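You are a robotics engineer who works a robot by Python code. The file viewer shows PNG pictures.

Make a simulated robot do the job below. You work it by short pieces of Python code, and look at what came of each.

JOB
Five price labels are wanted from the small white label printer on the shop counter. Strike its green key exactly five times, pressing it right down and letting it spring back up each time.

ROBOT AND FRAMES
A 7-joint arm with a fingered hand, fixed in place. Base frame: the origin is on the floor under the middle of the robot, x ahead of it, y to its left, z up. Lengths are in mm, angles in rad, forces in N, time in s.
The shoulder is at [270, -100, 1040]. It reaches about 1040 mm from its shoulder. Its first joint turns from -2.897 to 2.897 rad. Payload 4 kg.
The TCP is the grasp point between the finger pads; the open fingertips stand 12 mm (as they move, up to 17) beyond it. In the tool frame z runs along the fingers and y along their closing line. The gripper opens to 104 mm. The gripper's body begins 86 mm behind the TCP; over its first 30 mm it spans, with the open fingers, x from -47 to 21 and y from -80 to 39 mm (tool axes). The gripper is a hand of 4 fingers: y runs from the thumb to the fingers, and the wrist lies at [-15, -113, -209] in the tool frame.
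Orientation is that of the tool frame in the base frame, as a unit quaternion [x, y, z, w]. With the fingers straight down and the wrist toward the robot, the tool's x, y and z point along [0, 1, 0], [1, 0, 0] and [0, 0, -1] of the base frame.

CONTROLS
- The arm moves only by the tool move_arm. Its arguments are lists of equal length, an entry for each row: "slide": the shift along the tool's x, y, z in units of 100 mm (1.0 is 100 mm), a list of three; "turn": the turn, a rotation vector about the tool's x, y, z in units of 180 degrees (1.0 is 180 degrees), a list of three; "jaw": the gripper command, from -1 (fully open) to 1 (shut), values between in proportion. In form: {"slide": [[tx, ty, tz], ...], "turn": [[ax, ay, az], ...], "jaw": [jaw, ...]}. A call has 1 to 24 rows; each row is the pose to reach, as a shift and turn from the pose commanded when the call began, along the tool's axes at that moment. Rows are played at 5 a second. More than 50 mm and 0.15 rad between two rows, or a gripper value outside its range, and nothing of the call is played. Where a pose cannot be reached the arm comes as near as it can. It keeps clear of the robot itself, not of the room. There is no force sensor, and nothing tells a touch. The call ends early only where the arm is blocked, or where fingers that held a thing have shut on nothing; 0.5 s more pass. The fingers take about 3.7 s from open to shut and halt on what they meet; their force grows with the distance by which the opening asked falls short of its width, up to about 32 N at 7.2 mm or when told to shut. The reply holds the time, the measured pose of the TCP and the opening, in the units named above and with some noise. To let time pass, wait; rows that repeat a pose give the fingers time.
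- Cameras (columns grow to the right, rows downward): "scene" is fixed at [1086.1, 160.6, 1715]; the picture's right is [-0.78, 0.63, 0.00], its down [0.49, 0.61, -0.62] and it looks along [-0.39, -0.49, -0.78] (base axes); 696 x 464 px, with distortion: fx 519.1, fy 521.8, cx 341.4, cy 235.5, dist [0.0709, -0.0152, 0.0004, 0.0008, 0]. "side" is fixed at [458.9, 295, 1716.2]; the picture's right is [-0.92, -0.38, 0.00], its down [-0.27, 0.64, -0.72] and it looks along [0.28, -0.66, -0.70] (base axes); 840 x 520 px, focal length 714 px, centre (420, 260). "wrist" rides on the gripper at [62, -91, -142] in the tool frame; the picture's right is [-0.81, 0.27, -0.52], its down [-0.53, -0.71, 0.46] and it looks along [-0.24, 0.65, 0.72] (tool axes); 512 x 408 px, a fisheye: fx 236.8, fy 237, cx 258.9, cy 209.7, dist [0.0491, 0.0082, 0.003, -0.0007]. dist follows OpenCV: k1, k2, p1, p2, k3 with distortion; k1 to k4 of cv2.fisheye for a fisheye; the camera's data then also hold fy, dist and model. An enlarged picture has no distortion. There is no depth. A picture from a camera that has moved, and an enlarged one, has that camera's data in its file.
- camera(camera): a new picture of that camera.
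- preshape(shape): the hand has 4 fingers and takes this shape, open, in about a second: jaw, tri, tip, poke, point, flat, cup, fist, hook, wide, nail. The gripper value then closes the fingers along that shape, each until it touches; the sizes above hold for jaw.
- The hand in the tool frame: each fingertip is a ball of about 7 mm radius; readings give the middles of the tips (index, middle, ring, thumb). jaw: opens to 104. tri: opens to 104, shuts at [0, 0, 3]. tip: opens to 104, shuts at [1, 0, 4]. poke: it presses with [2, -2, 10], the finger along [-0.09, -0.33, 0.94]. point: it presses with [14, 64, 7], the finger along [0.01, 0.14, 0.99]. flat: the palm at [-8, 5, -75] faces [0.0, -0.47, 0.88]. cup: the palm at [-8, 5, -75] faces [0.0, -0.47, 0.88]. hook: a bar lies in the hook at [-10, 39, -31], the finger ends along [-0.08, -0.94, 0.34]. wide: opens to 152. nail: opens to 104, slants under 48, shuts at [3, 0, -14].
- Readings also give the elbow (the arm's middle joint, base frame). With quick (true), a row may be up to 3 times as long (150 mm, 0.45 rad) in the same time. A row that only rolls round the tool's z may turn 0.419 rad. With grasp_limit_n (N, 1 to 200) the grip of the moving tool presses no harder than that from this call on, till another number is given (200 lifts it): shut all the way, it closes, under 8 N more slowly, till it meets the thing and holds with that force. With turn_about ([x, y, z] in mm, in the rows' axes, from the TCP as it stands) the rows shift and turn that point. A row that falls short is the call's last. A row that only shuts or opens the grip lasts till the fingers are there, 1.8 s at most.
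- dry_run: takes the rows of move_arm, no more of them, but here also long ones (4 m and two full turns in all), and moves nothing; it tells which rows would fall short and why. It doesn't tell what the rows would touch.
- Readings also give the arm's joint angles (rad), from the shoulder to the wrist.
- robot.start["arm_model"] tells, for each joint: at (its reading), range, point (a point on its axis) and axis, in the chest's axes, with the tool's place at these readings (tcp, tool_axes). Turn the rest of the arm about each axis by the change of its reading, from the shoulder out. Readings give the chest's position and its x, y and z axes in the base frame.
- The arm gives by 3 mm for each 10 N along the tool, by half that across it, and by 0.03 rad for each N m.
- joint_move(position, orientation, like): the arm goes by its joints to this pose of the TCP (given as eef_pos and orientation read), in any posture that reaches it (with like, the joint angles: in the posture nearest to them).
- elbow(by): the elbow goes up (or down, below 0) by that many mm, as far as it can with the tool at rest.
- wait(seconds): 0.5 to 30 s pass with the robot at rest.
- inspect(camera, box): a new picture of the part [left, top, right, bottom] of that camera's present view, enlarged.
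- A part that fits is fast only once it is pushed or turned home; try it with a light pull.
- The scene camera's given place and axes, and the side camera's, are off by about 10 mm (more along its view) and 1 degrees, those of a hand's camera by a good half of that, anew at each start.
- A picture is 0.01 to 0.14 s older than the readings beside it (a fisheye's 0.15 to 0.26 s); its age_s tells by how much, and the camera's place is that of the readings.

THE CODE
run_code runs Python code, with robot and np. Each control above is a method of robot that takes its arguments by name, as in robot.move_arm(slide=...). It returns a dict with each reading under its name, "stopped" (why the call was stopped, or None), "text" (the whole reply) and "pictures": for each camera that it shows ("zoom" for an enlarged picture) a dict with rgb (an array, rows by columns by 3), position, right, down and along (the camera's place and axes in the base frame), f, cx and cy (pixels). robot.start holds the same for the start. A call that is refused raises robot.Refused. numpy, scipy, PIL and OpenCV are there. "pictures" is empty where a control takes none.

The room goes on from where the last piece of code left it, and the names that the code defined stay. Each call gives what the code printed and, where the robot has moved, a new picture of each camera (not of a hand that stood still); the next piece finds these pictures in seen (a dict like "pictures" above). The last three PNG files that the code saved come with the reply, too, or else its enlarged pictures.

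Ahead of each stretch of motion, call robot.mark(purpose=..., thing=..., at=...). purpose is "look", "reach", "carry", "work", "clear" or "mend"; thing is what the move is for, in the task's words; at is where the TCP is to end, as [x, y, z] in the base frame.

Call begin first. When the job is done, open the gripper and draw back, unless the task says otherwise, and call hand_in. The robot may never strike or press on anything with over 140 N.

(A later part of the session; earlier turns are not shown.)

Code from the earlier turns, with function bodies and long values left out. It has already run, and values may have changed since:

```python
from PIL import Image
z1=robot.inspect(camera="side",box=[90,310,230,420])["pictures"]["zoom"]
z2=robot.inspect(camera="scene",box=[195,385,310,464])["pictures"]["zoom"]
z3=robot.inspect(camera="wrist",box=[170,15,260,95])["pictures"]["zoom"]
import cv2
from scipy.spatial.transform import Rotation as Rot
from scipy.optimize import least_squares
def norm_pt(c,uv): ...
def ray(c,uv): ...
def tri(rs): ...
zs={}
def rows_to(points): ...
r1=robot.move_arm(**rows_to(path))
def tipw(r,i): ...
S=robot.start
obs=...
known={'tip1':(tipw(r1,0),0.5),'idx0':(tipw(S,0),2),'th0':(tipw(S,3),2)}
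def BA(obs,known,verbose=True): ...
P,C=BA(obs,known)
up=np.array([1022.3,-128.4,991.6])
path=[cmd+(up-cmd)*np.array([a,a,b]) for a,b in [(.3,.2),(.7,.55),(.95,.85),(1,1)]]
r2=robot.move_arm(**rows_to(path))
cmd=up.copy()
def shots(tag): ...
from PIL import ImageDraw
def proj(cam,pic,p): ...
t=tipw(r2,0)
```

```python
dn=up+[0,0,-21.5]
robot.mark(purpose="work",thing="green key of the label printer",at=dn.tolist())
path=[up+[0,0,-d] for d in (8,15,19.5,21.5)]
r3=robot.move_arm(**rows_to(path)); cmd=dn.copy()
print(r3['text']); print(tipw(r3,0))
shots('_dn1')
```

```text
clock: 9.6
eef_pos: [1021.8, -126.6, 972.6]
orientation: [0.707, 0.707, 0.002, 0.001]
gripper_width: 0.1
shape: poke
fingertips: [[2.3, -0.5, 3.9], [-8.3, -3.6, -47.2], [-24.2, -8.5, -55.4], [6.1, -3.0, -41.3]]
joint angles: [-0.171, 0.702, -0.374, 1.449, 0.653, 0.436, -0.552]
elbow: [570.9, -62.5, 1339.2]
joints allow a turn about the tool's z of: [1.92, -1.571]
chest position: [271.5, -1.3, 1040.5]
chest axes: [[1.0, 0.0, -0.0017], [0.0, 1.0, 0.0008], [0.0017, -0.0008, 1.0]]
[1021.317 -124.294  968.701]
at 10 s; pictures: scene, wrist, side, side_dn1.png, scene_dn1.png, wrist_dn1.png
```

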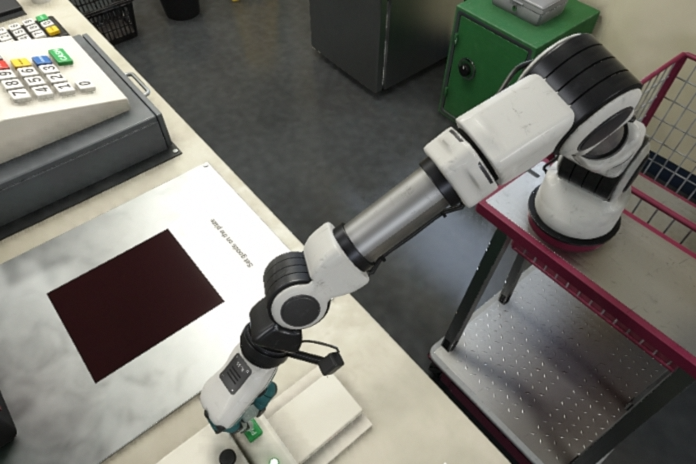

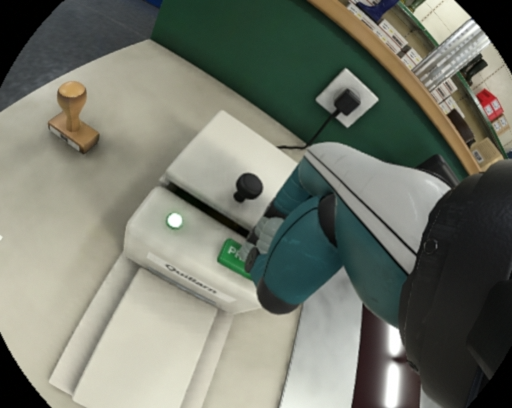

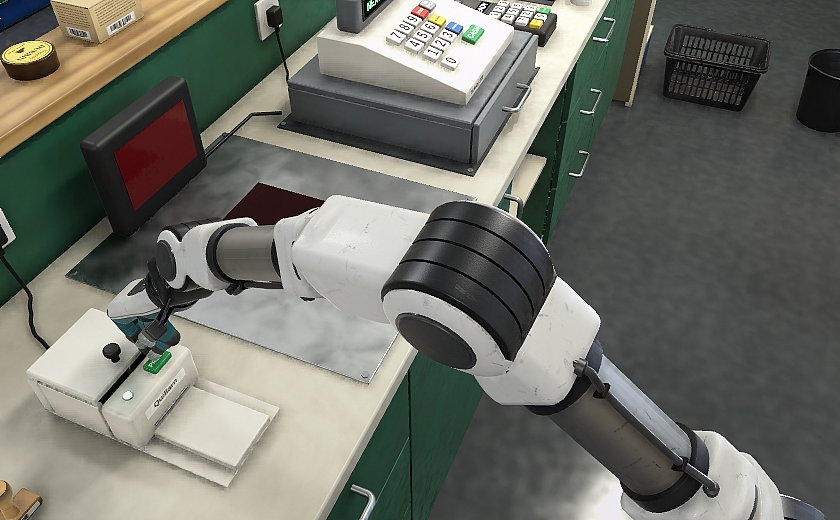

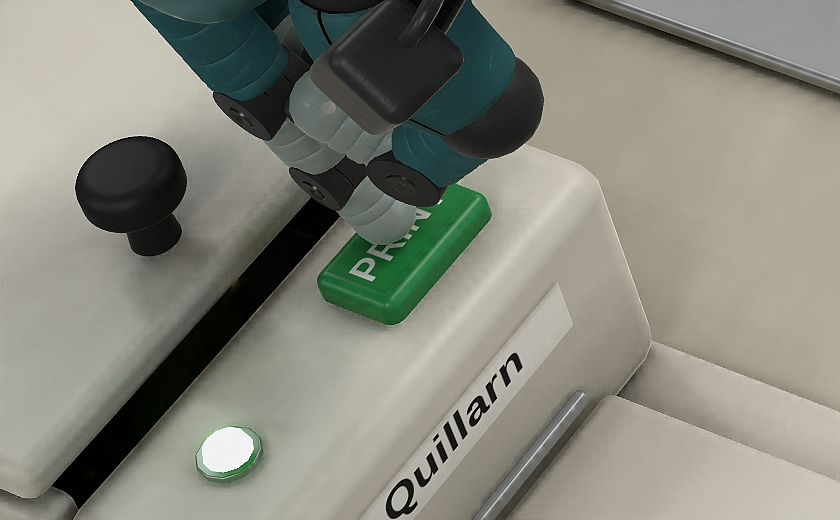

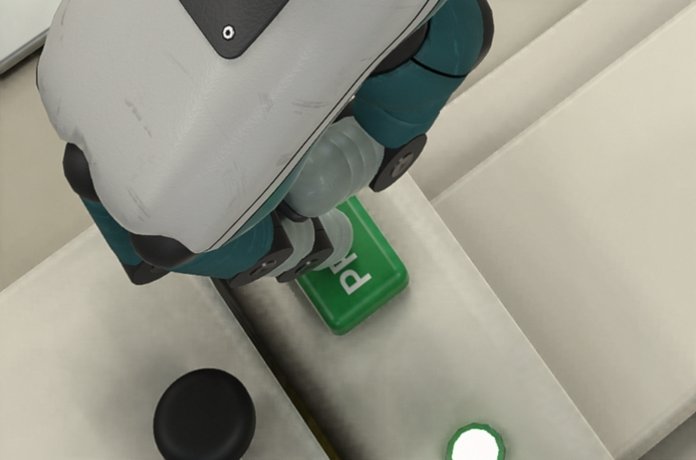

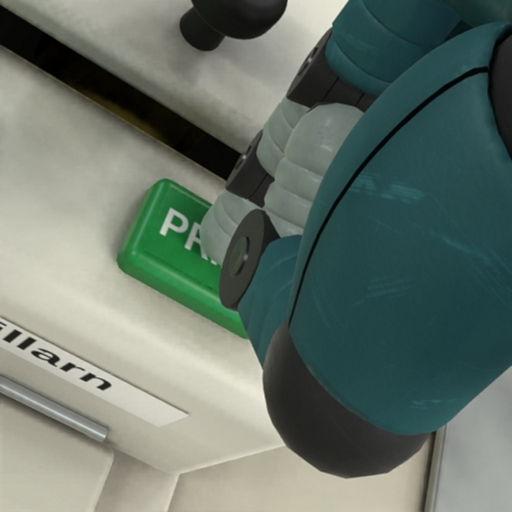

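```python
robot.mark(purpose="work",thing="green key of the label printer",at=up.tolist())
path=[up+[0,0,-d] for d in (15,6,0)]
r4=robot.move_arm(**rows_to(path)); cmd=up.copy()
print(r4['text']); print(tipw(r4,0))
shots('_up1')
z=robot.inspect(camera='side',box=[60,320,320,490])["pictures"]["zoom"]; Image.fromarray(z['rgb']).save('tray1.png')
Image.fromarray(np.hstack([zs['side'+k]['rgb'][130:520,150:520] for k in ['_up0','_dn1','_up1']])).save('cmp.png')
```

```text
clock: 10.7
eef_pos: [1020.3, -126.5, 989.7]
orientation: [0.707, 0.707, 0.0, -0.002]
gripper_width: 0.1
shape: poke
fingertips: [[2.1, -0.2, 2.7], [-8.3, -3.6, -47.2], [-24.2, -8.5, -55.4], [6.1, -3.0, -41.3]]
joint angles: [-0.187, 0.684, -0.398, 1.433, 0.63, 0.476, -0.524]
elbow: [563.8, -59.1, 1342.4]
joints allow a turn about the tool's z of: [1.92, -1.571]
chest position: [271.7, -1.3, 1040.4]
chest axes: [[1.0, 0.0, -0.002], [0.0, 1.0, 0.0008], [0.002, -0.0008, 1.0]]
[1020.092 -124.392  987.007]
at 11 s; pictures: scene, wrist, side, wrist_up1.png, tray1.png, cmp.png
```

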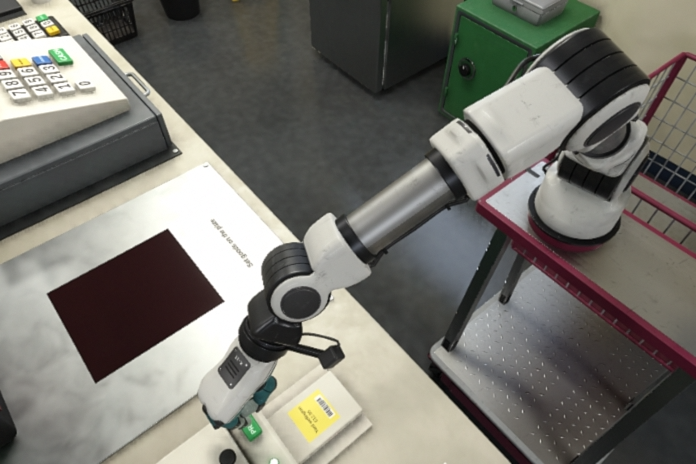

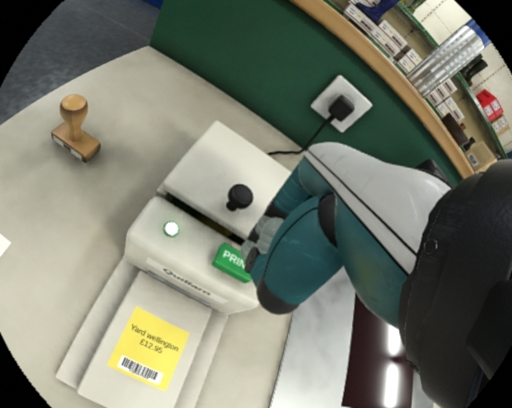

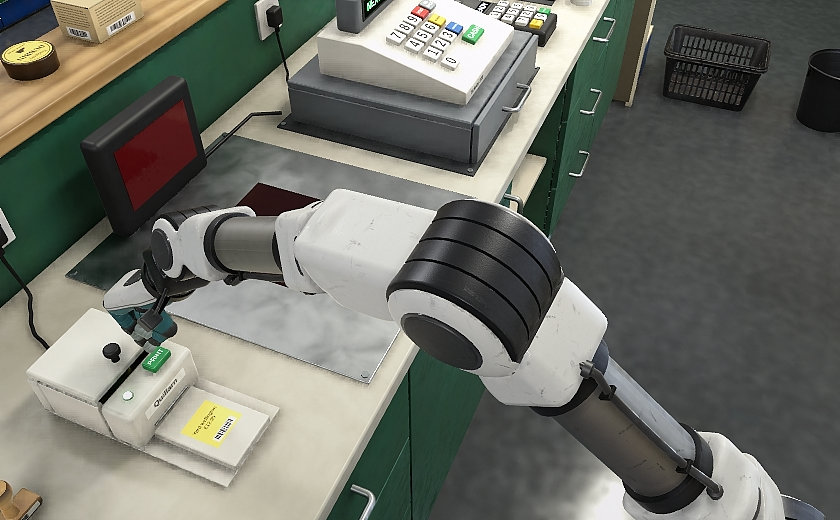

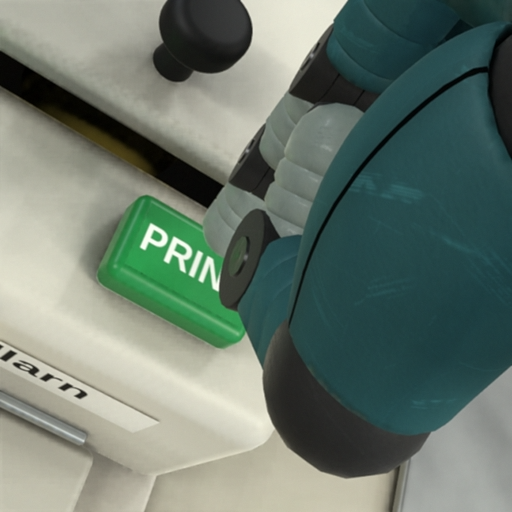

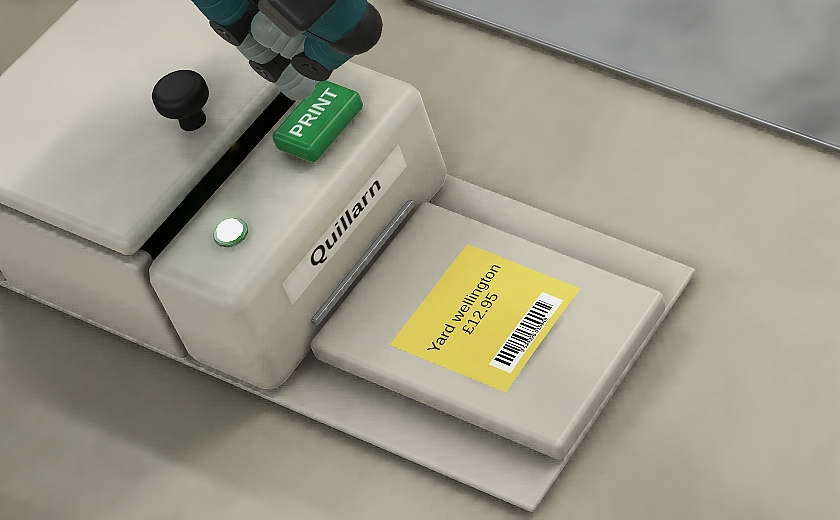

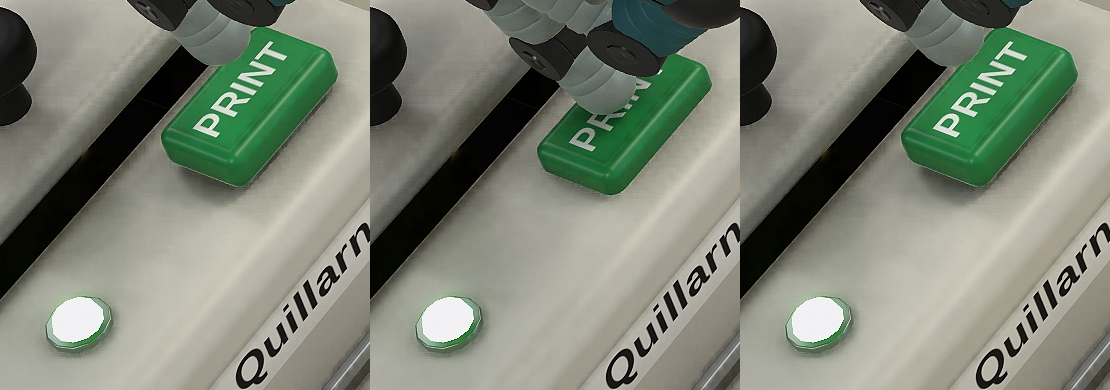

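```python
def grab(cam,box): return robot.inspect(camera=cam,box=box)["pictures"]["zoom"]
trays={1:grab('side',[150,385,290,472])['rgb']}
tmpl=cv2.cvtColor(zs['side_up0']['rgb'],cv2.COLOR_RGB2GRAY)[242:275,338:378]
def keydepth(z):
    g=cv2.cvtColor(z['rgb'],cv2.COLOR_RGB2GRAY)[232:305,328:398]
    m=cv2.matchTemplate(g,tmpl,cv2.TM_CCOEFF_NORMED);_,mx,_,l=cv2.minMaxLoc(m)
    return round(float(np.hypot(l[0]-10,l[1]-10)/2.97),1),round(mx,2)
print('stroke 1',keydepth(zs['side_dn1']),keydepth(zs['side_up1']))
def down(n):
    global cmd
    robot.mark(purpose="work",thing="green key of the label printer",at=dn.tolist())
    r=robot.move_arm(**rows_to([up+[0,0,-d] for d in (8,15,19.5,21.5)])); cmd=dn.copy()
    z=zs[f'side_dn{n}']=grab('side',[90,320,230,407]); k=keydepth(z)
    print(n,'down',r['stopped'],r['clock'],r['eef_pos'],r['fingertips'][0],tipw(r,0),k)
    return k
def rise(n):
    global cmd
    robot.mark(purpose="work",thing="green key of the label printer",at=up.tolist())
    r=robot.move_arm(**rows_to([up+[0,0,-d] for d in (15,6,0)])); cmd=up.copy()
    z=zs[f'side_up{n}']=grab('side',[90,320,230,407]); k=keydepth(z)
    trays[n]=grab('side',[150,385,290,472])['rgb']
    print(n,'up',r['stopped'],r['clock'],r['eef_pos'],r['fingertips'][0],tipw(r,0),k)
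    Image.fromarray(np.hstack([zs[f'side_{k}{n}']['rgb'][130:520,150:520] for k in ['dn','up']])).save('cmp.png')
    Image.fromarray(np.hstack([trays[n-1][:,100:700],trays[n][:,100:700]])).save('trays.png')
    return k
if down(2)[0]>=4.7: rise(2)
```

```text
stroke 1 (5.1, 0.96) (0.0, 1.0)
2 down None 12.0 [1022.1, -127.5, 972.9] [3.3, -1.3, 2.9] [1020.809 -124.186  970.012] (5.1, 0.95)
2 up None 13.0 [1020.5, -126.7, 991.0] [1.6, 0.2, 3.5] [1020.695 -125.095  987.502] (0.0, 1.0)
at 13 s; pictures: scene, wrist, side, cmp.png, trays.png
```

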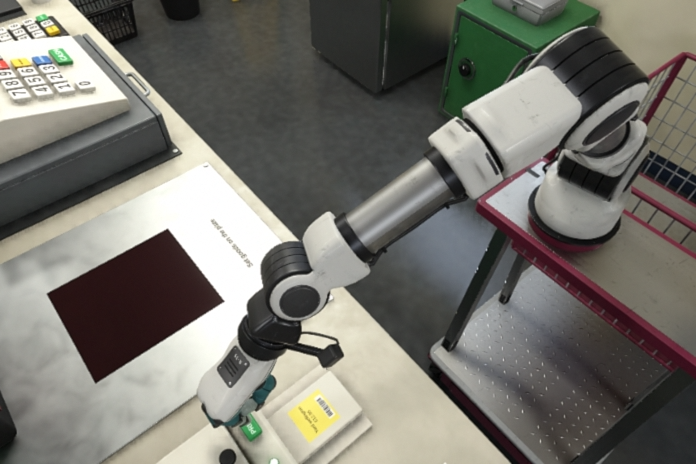

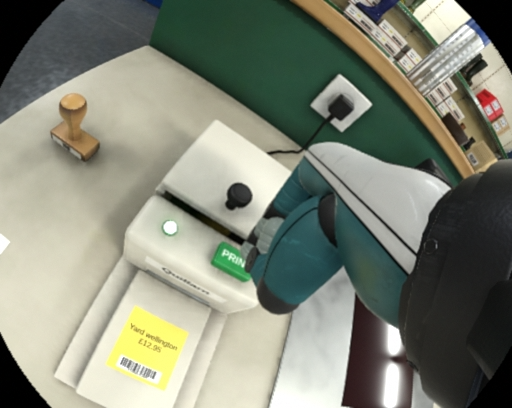

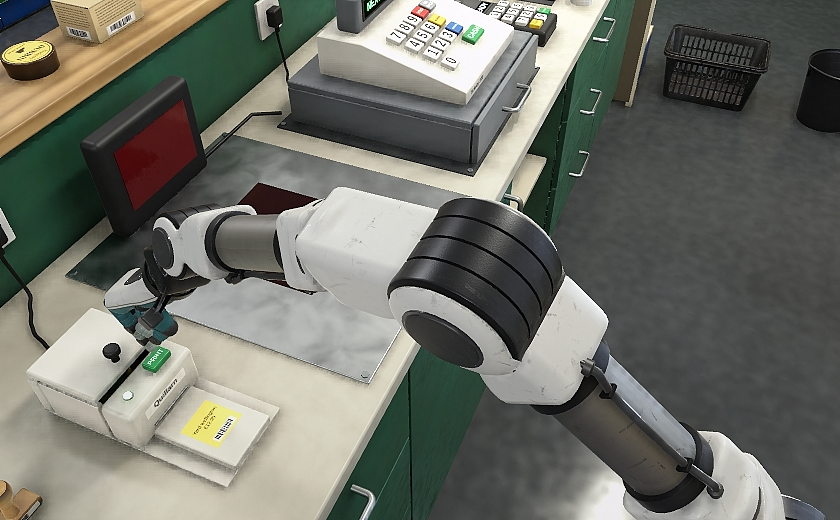

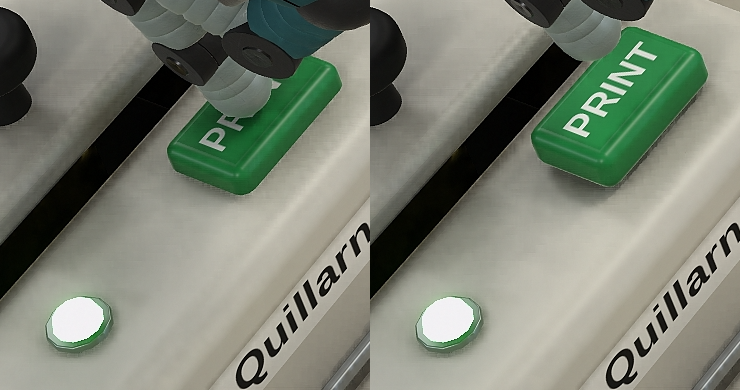

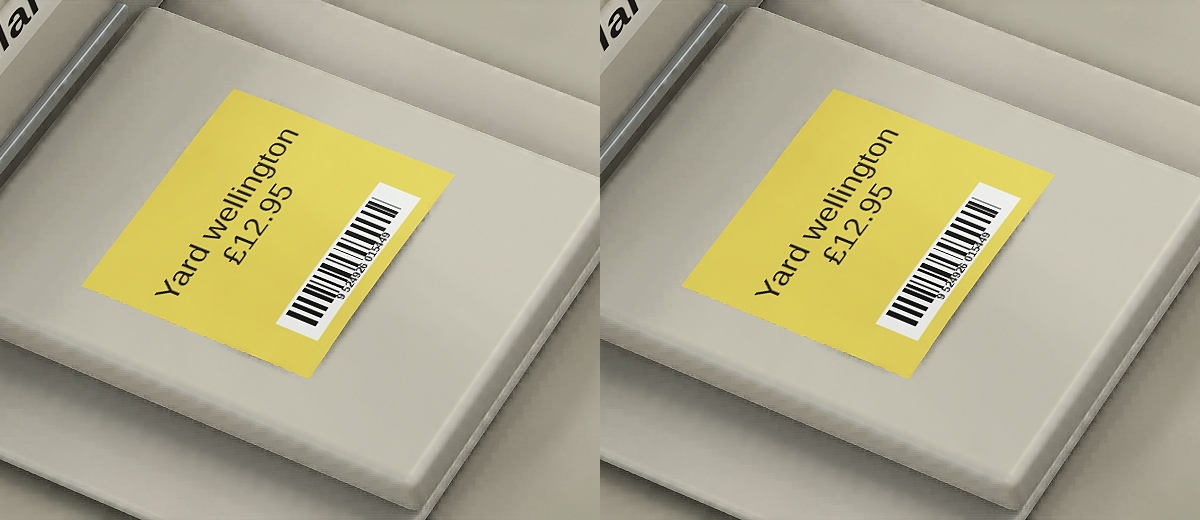

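```python
def halo(z):
    a=z['rgb'][405:425,205:255].astype(float).mean((0,1)); return round(a[1]-a[0],1)
for k in ['side_up0','side_dn1','side_up1','side_dn2','side_up2']: print(k,halo(zs[k]))
r=robot.wait(seconds=0.5); print(r['clock'])
z=grab('side',[90,320,230,407]); print(halo(z))
t2=grab('side',[150,385,290,472])['rgb']
Image.fromarray(np.hstack([trays[1][:,100:700],t2[:,100:700]])).save('trays.png')
```

```text
side_up0 5.0
side_dn1 6.1
side_up1 4.9
side_dn2 6.0
side_up2 4.8
13.5
4.9
at 14 s; pictures: scene, wrist, side, trays.png
```

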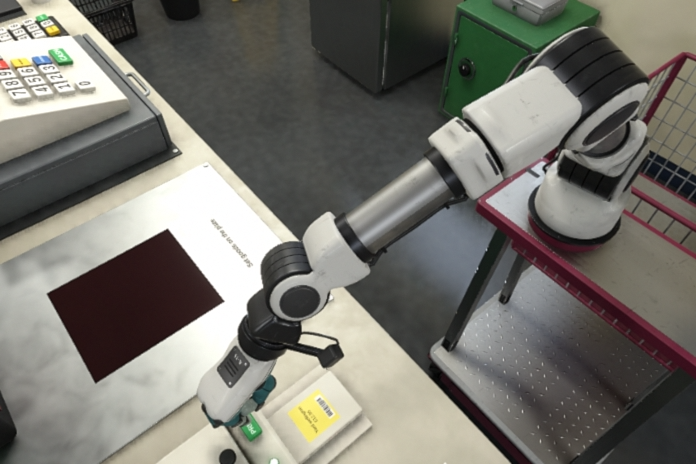

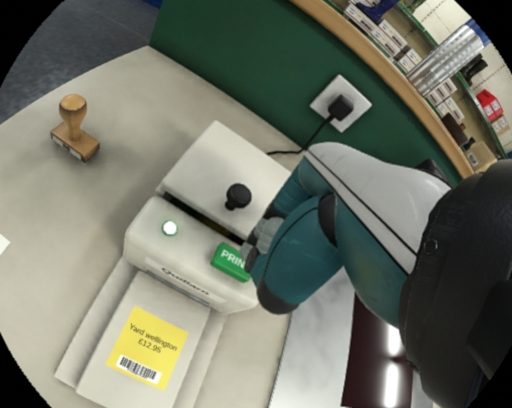

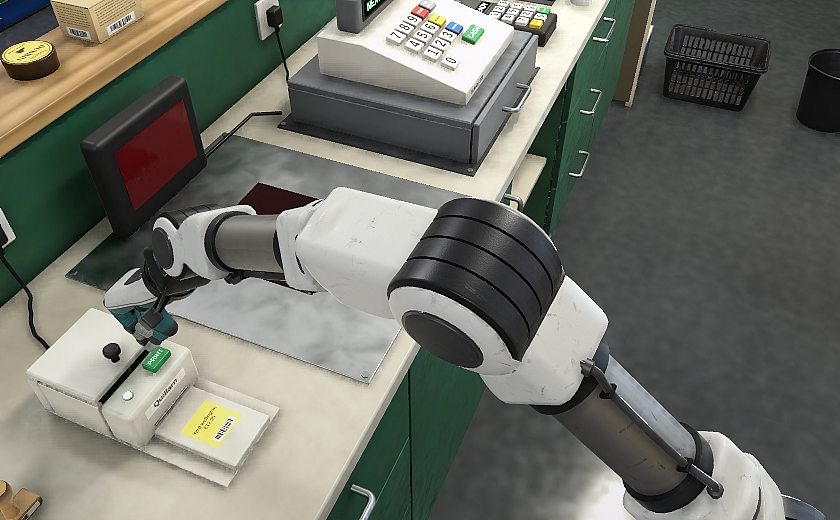

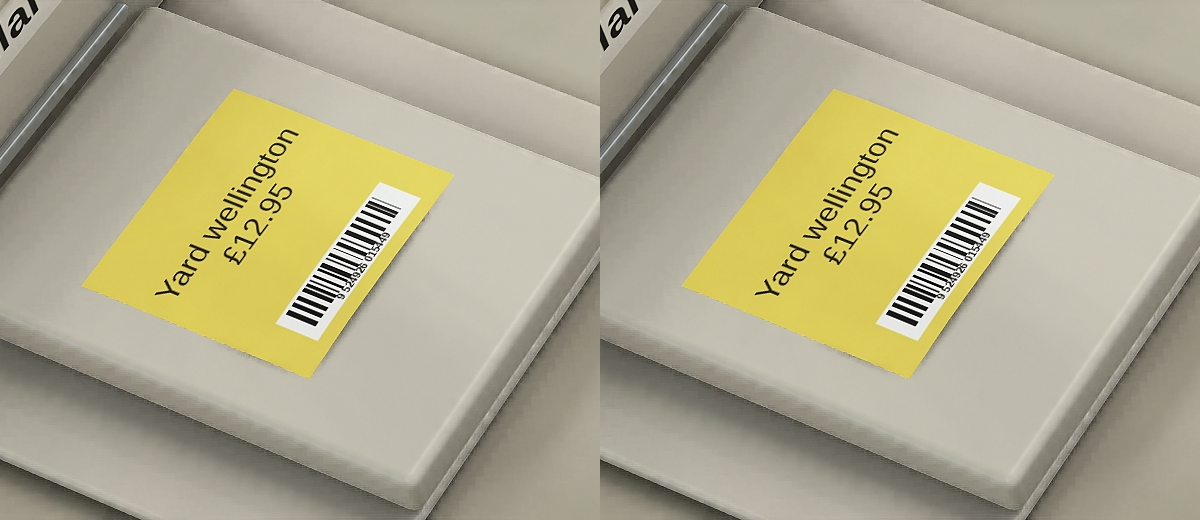

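```python
def sub(z):
    g=cv2.resize(cv2.cvtColor(z['rgb'],cv2.COLOR_RGB2GRAY)[232:305,328:398],None,fx=8,fy=8,interpolation=cv2.INTER_CUBIC)
    t=cv2.resize(tmpl[4:,:36],None,fx=8,fy=8,interpolation=cv2.INTER_CUBIC)
    _,mx,_,l=cv2.minMaxLoc(cv2.matchTemplate(g,t,cv2.TM_CCOEFF_NORMED));return np.array(l)/8-[10,14]
s=np.linalg.norm(proj('side',zs['side_up0'],P['Pb'])[0]-proj('side',zs['side_up0'],P['Pb']-[0,0,1])[0])
for k in ['side_dn1','side_up1','side_dn2','side_up2']: print(k,sub(zs[k]),np.linalg.norm(sub(zs[k]))/s)
def diff(a,b,g=6): return np.clip(128+g*cv2.GaussianBlur(a.astype(np.float32)-b.astype(np.float32),(0,0),1),0,255).astype(np.uint8)
Image.fromarray(diff(t2,trays[1])).save('d1.png')
Image.fromarray(np.hstack([diff(zs[k]['rgb'],zs['side_up0']['rgb'])[130:520,150:520] for k in ['side_dn1','side_up1','side_dn2','side_up2']])).save('d2.png')
Image.fromarray(grab('wrist',[95,295,200,400])['rgb']).save('d3.png')
```

```text
side_dn1 [ 5.875 14.125] 5.017616935293599
side_up1 [0. 0.] 0.0
side_dn2 [ 5.875 14.125] 5.017616935293599
side_up2 [0. 0.] 0.0
at 14 s; pictures: d1.png, d2.png, d3.png
```

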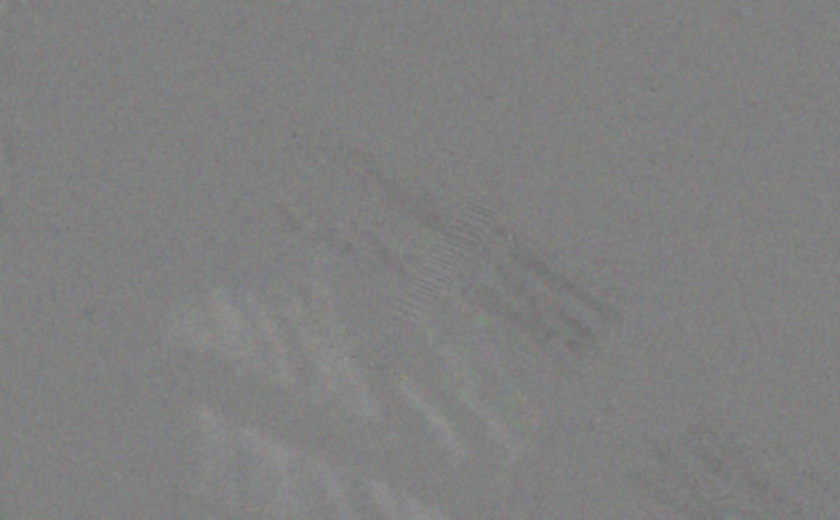

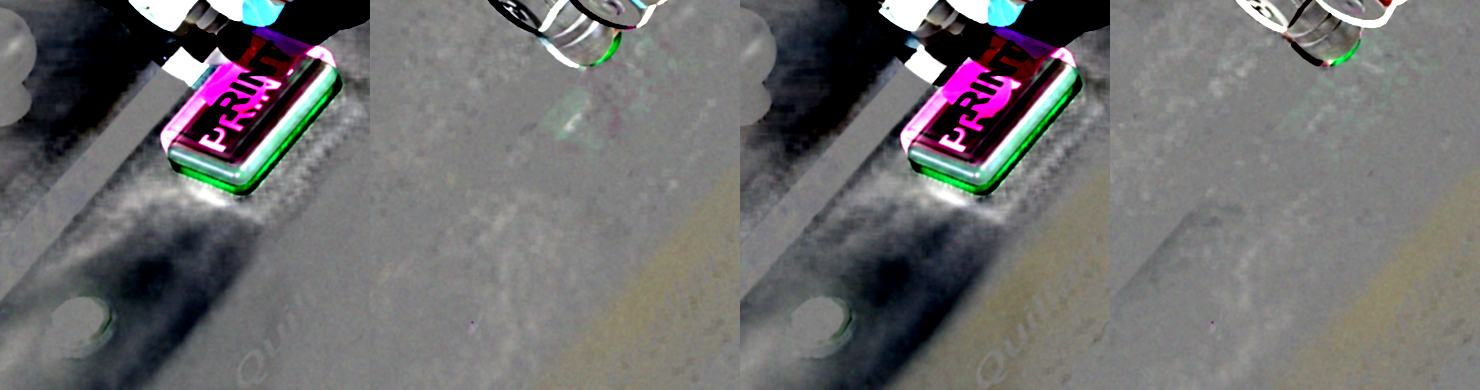

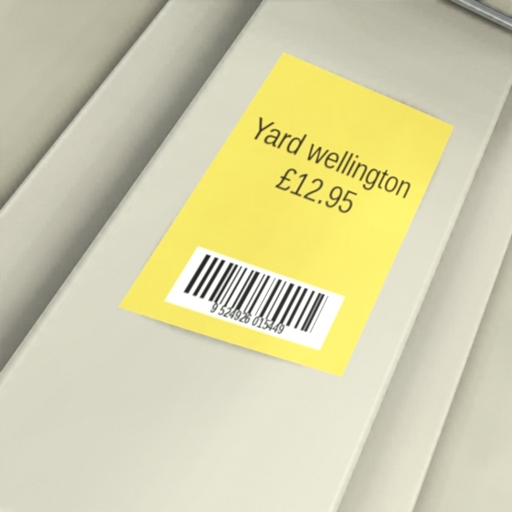

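```python
for n in (3,4):
    assert down(n)[0]>=4.9
    assert rise(n)[0]<0.3
k=down(5)
for kk in ['side_dn3','side_up3','side_dn4','side_up4','side_dn5']: print(kk,np.linalg.norm(sub(zs[kk]))/s)
if k[0]>=4.9:
    end=np.array([900,-150,1110.])
    robot.mark(purpose="clear",thing="green key of the label printer",at=end.tolist())
    path=[up+[0,0,-15],up+[0,0,-4],up+[0,0,14],up+[-6,-1,38],up+[-22,-4,63],up+[-48,-9,85],up+[-78,-14,102],up+[-103,-18,112],up+[-117,-21,117],end]
    r=robot.move_arm(**rows_to(path)); cmd=end.copy(); print(r['text'])
    zs['side_up5']=grab('side',[90,320,230,407]); print(keydepth(zs['side_up5']))
    Image.fromarray(np.vstack([np.hstack([zs[f'side_{k}{n}']['rgb'][120:340,290:510] for n in range(1,6)]) for k in ['dn','up']])).save('cmp.png')
    Image.fromarray(grab('side',[10,300,320,495])['rgb']).save('trays.png')
```

```text
3 down None 14.5 [1019.9, -126.8, 972.8] [1.6, 0.2, 3.5] [1020.12  -125.19   969.306] (5.1, 0.95)
3 up None 15.5 [1021.0, -128.0, 990.7] [1.8, 1.1, 3.0] [1022.096 -126.196  987.701] (0.0, 1.0)
4 down None 16.5 [1020.3, -127.4, 973.3] [1.8, 0.0, 3.1] [1020.304 -125.596  970.203] (5.1, 0.96)
4 up None 17.6 [1020.4, -125.2, 990.9] [2.3, 1.5, 3.8] [1021.889 -122.9    987.096] (0.0, 1.0)
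5 down None 18.8 [1019.2, -126.6, 973.1] [2.3, 1.5, 3.8] [1020.705 -124.295  969.305] (5.1, 0.96)
side_dn3 5.017616935293599
side_up3 0.0
side_dn4 5.017616935293599
side_up4 0.0
side_dn5 5.017616935293599
clock: 21.3
eef_pos: [898.5, -148.9, 1109.3]
orientation: [0.707, 0.707, 0.0, -0.001]
gripper_width: 0.1
shape: poke
fingertips: [[2.7, -0.3, 2.5], [-8.3, -3.6, -47.2], [-24.2, -8.5, -55.4], [6.1, -3.0, -41.3]]
joint angles: [-0.3, 0.316, -0.532, 1.703, 0.489, 0.564, -0.494]
elbow: [436.9, -70.8, 1432.2]
joints allow a turn about the tool's z of: [2.443, -2.269]
chest position: [271.5, -1.4, 1040.4]
chest axes: [[1.0, 0.0, -0.0017], [0.0, 1.0, 0.0008], [0.0017, -0.0008, 1.0]]
(0.0, 0.99)
at 21 s; pictures: scene, wrist, side, cmp.png, trays.png
```

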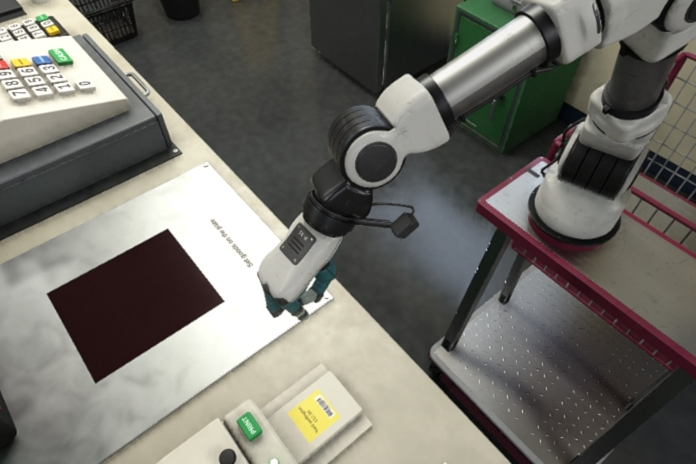

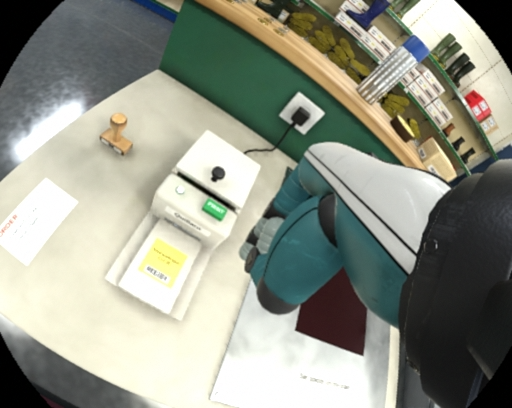

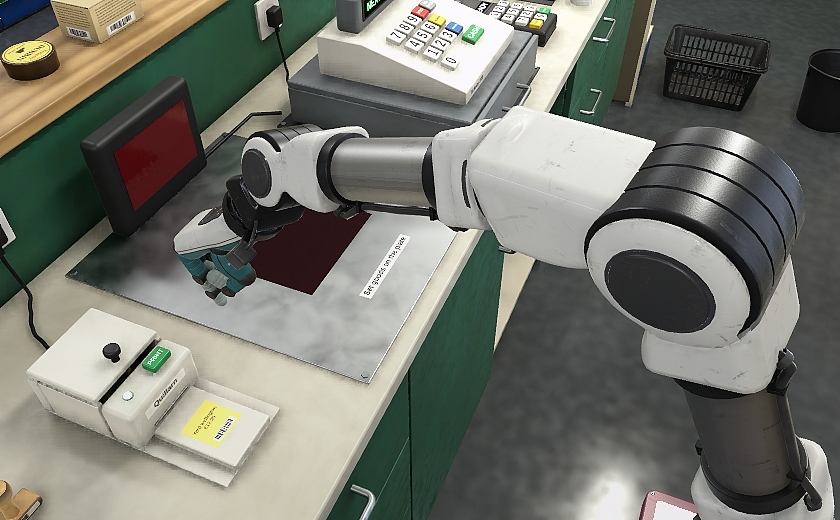

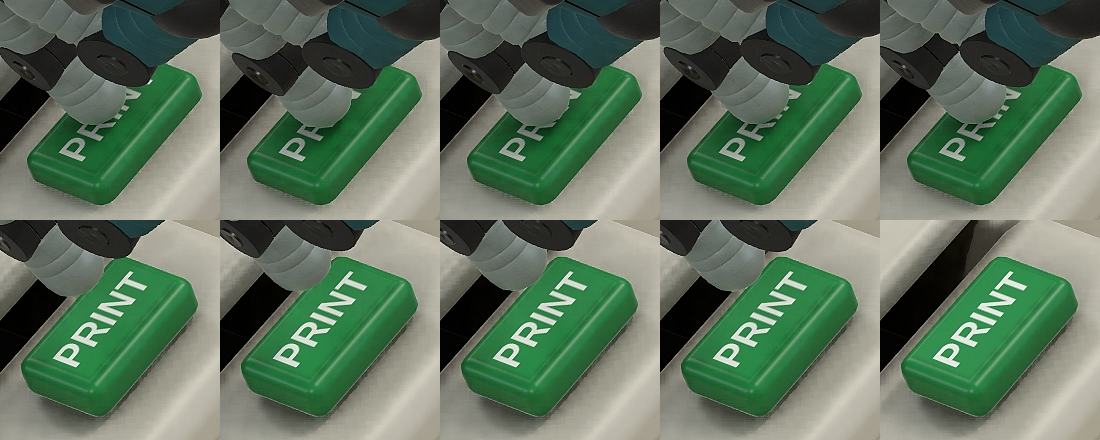

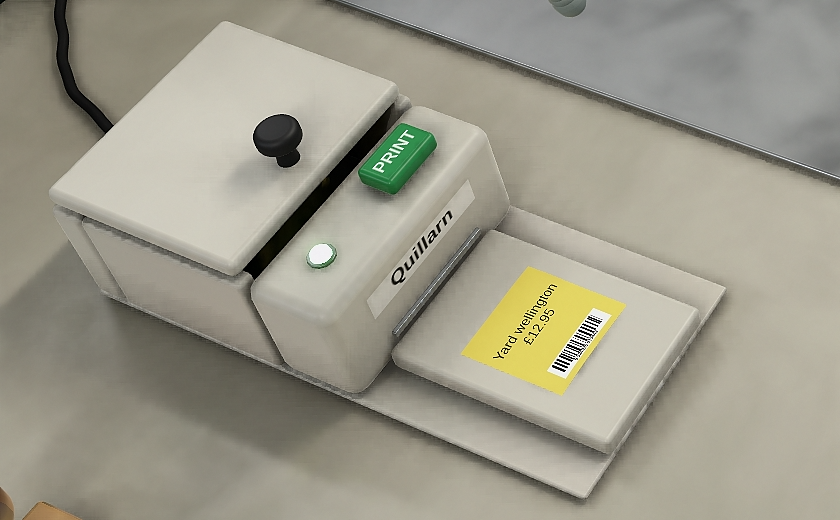

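```python
robot.mark(purpose="clear",thing="green key of the label printer",at=end.tolist())
r=robot.preshape(shape="jaw"); print(r['text'])
print(keydepth(grab('side',[90,320,230,407])))
Image.fromarray(grab('wrist',[0,165,100,275])['rgb']).save('paper.png')
Image.fromarray(grab('side',[10,300,320,495])['rgb']).save('final.png')
```

```text
clock: 22.2
eef_pos: [898.8, -149.1, 1109.5]
orientation: [0.707, 0.707, 0.0, -0.001]
gripper_width: 96.5
shape: jaw
fingertips: [[4.6, 53.9, 4.4], [-11.5, 53.5, 4.8], [-28.1, 49.2, 3.1], [0.5, -57.5, 2.1]]
joint angles: [-0.298, 0.318, -0.532, 1.702, 0.489, 0.565, -0.494]
elbow: [436.9, -70.8, 1432.2]
chest position: [271.5, -1.3, 1040.4]
chest axes: [[1.0, 0.0, -0.0018], [0.0, 1.0, 0.0008], [0.0018, -0.0008, 1.0]]
(0.0, 0.99)
at 22 s; pictures: scene, wrist, side, paper.png, final.png
```

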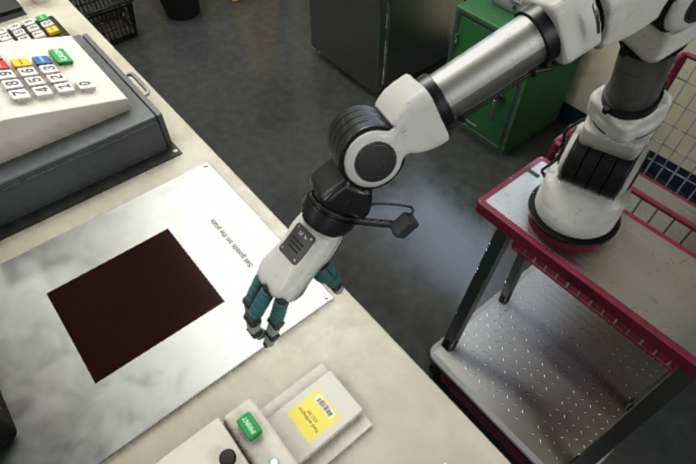

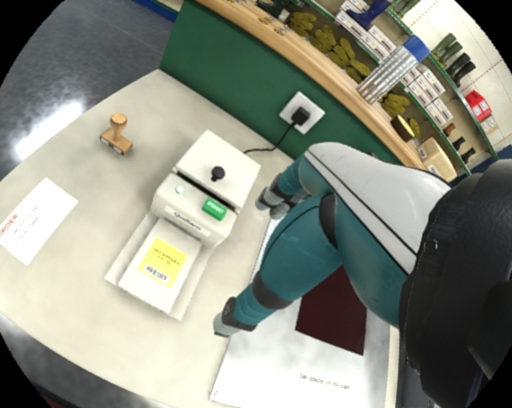

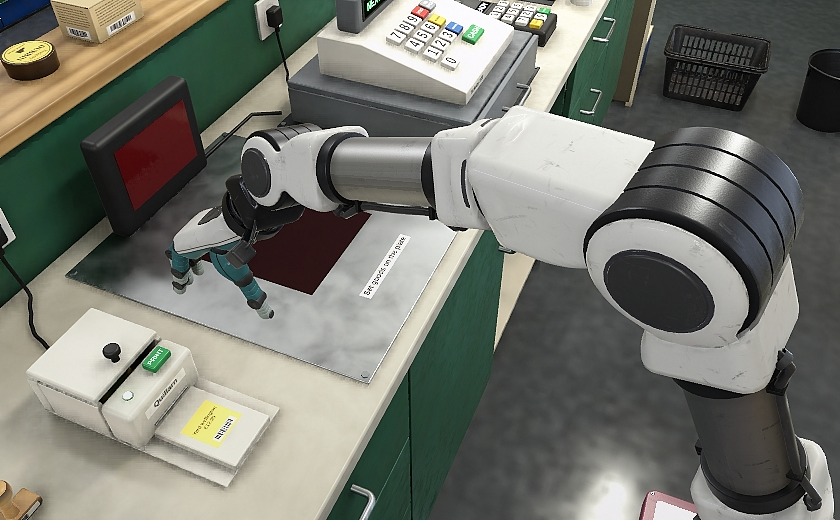

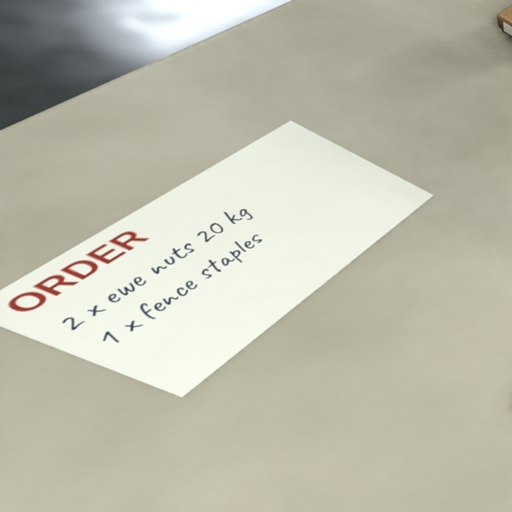

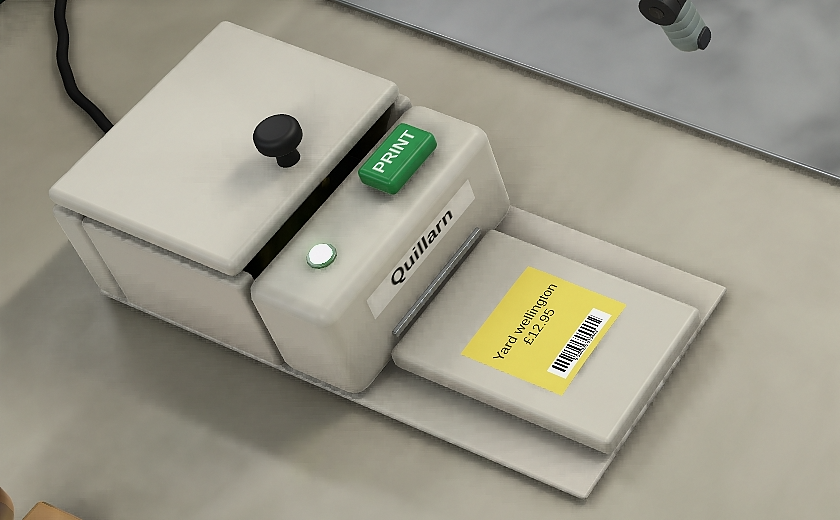

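Request:
hand_in()

```text
Handed in.
```

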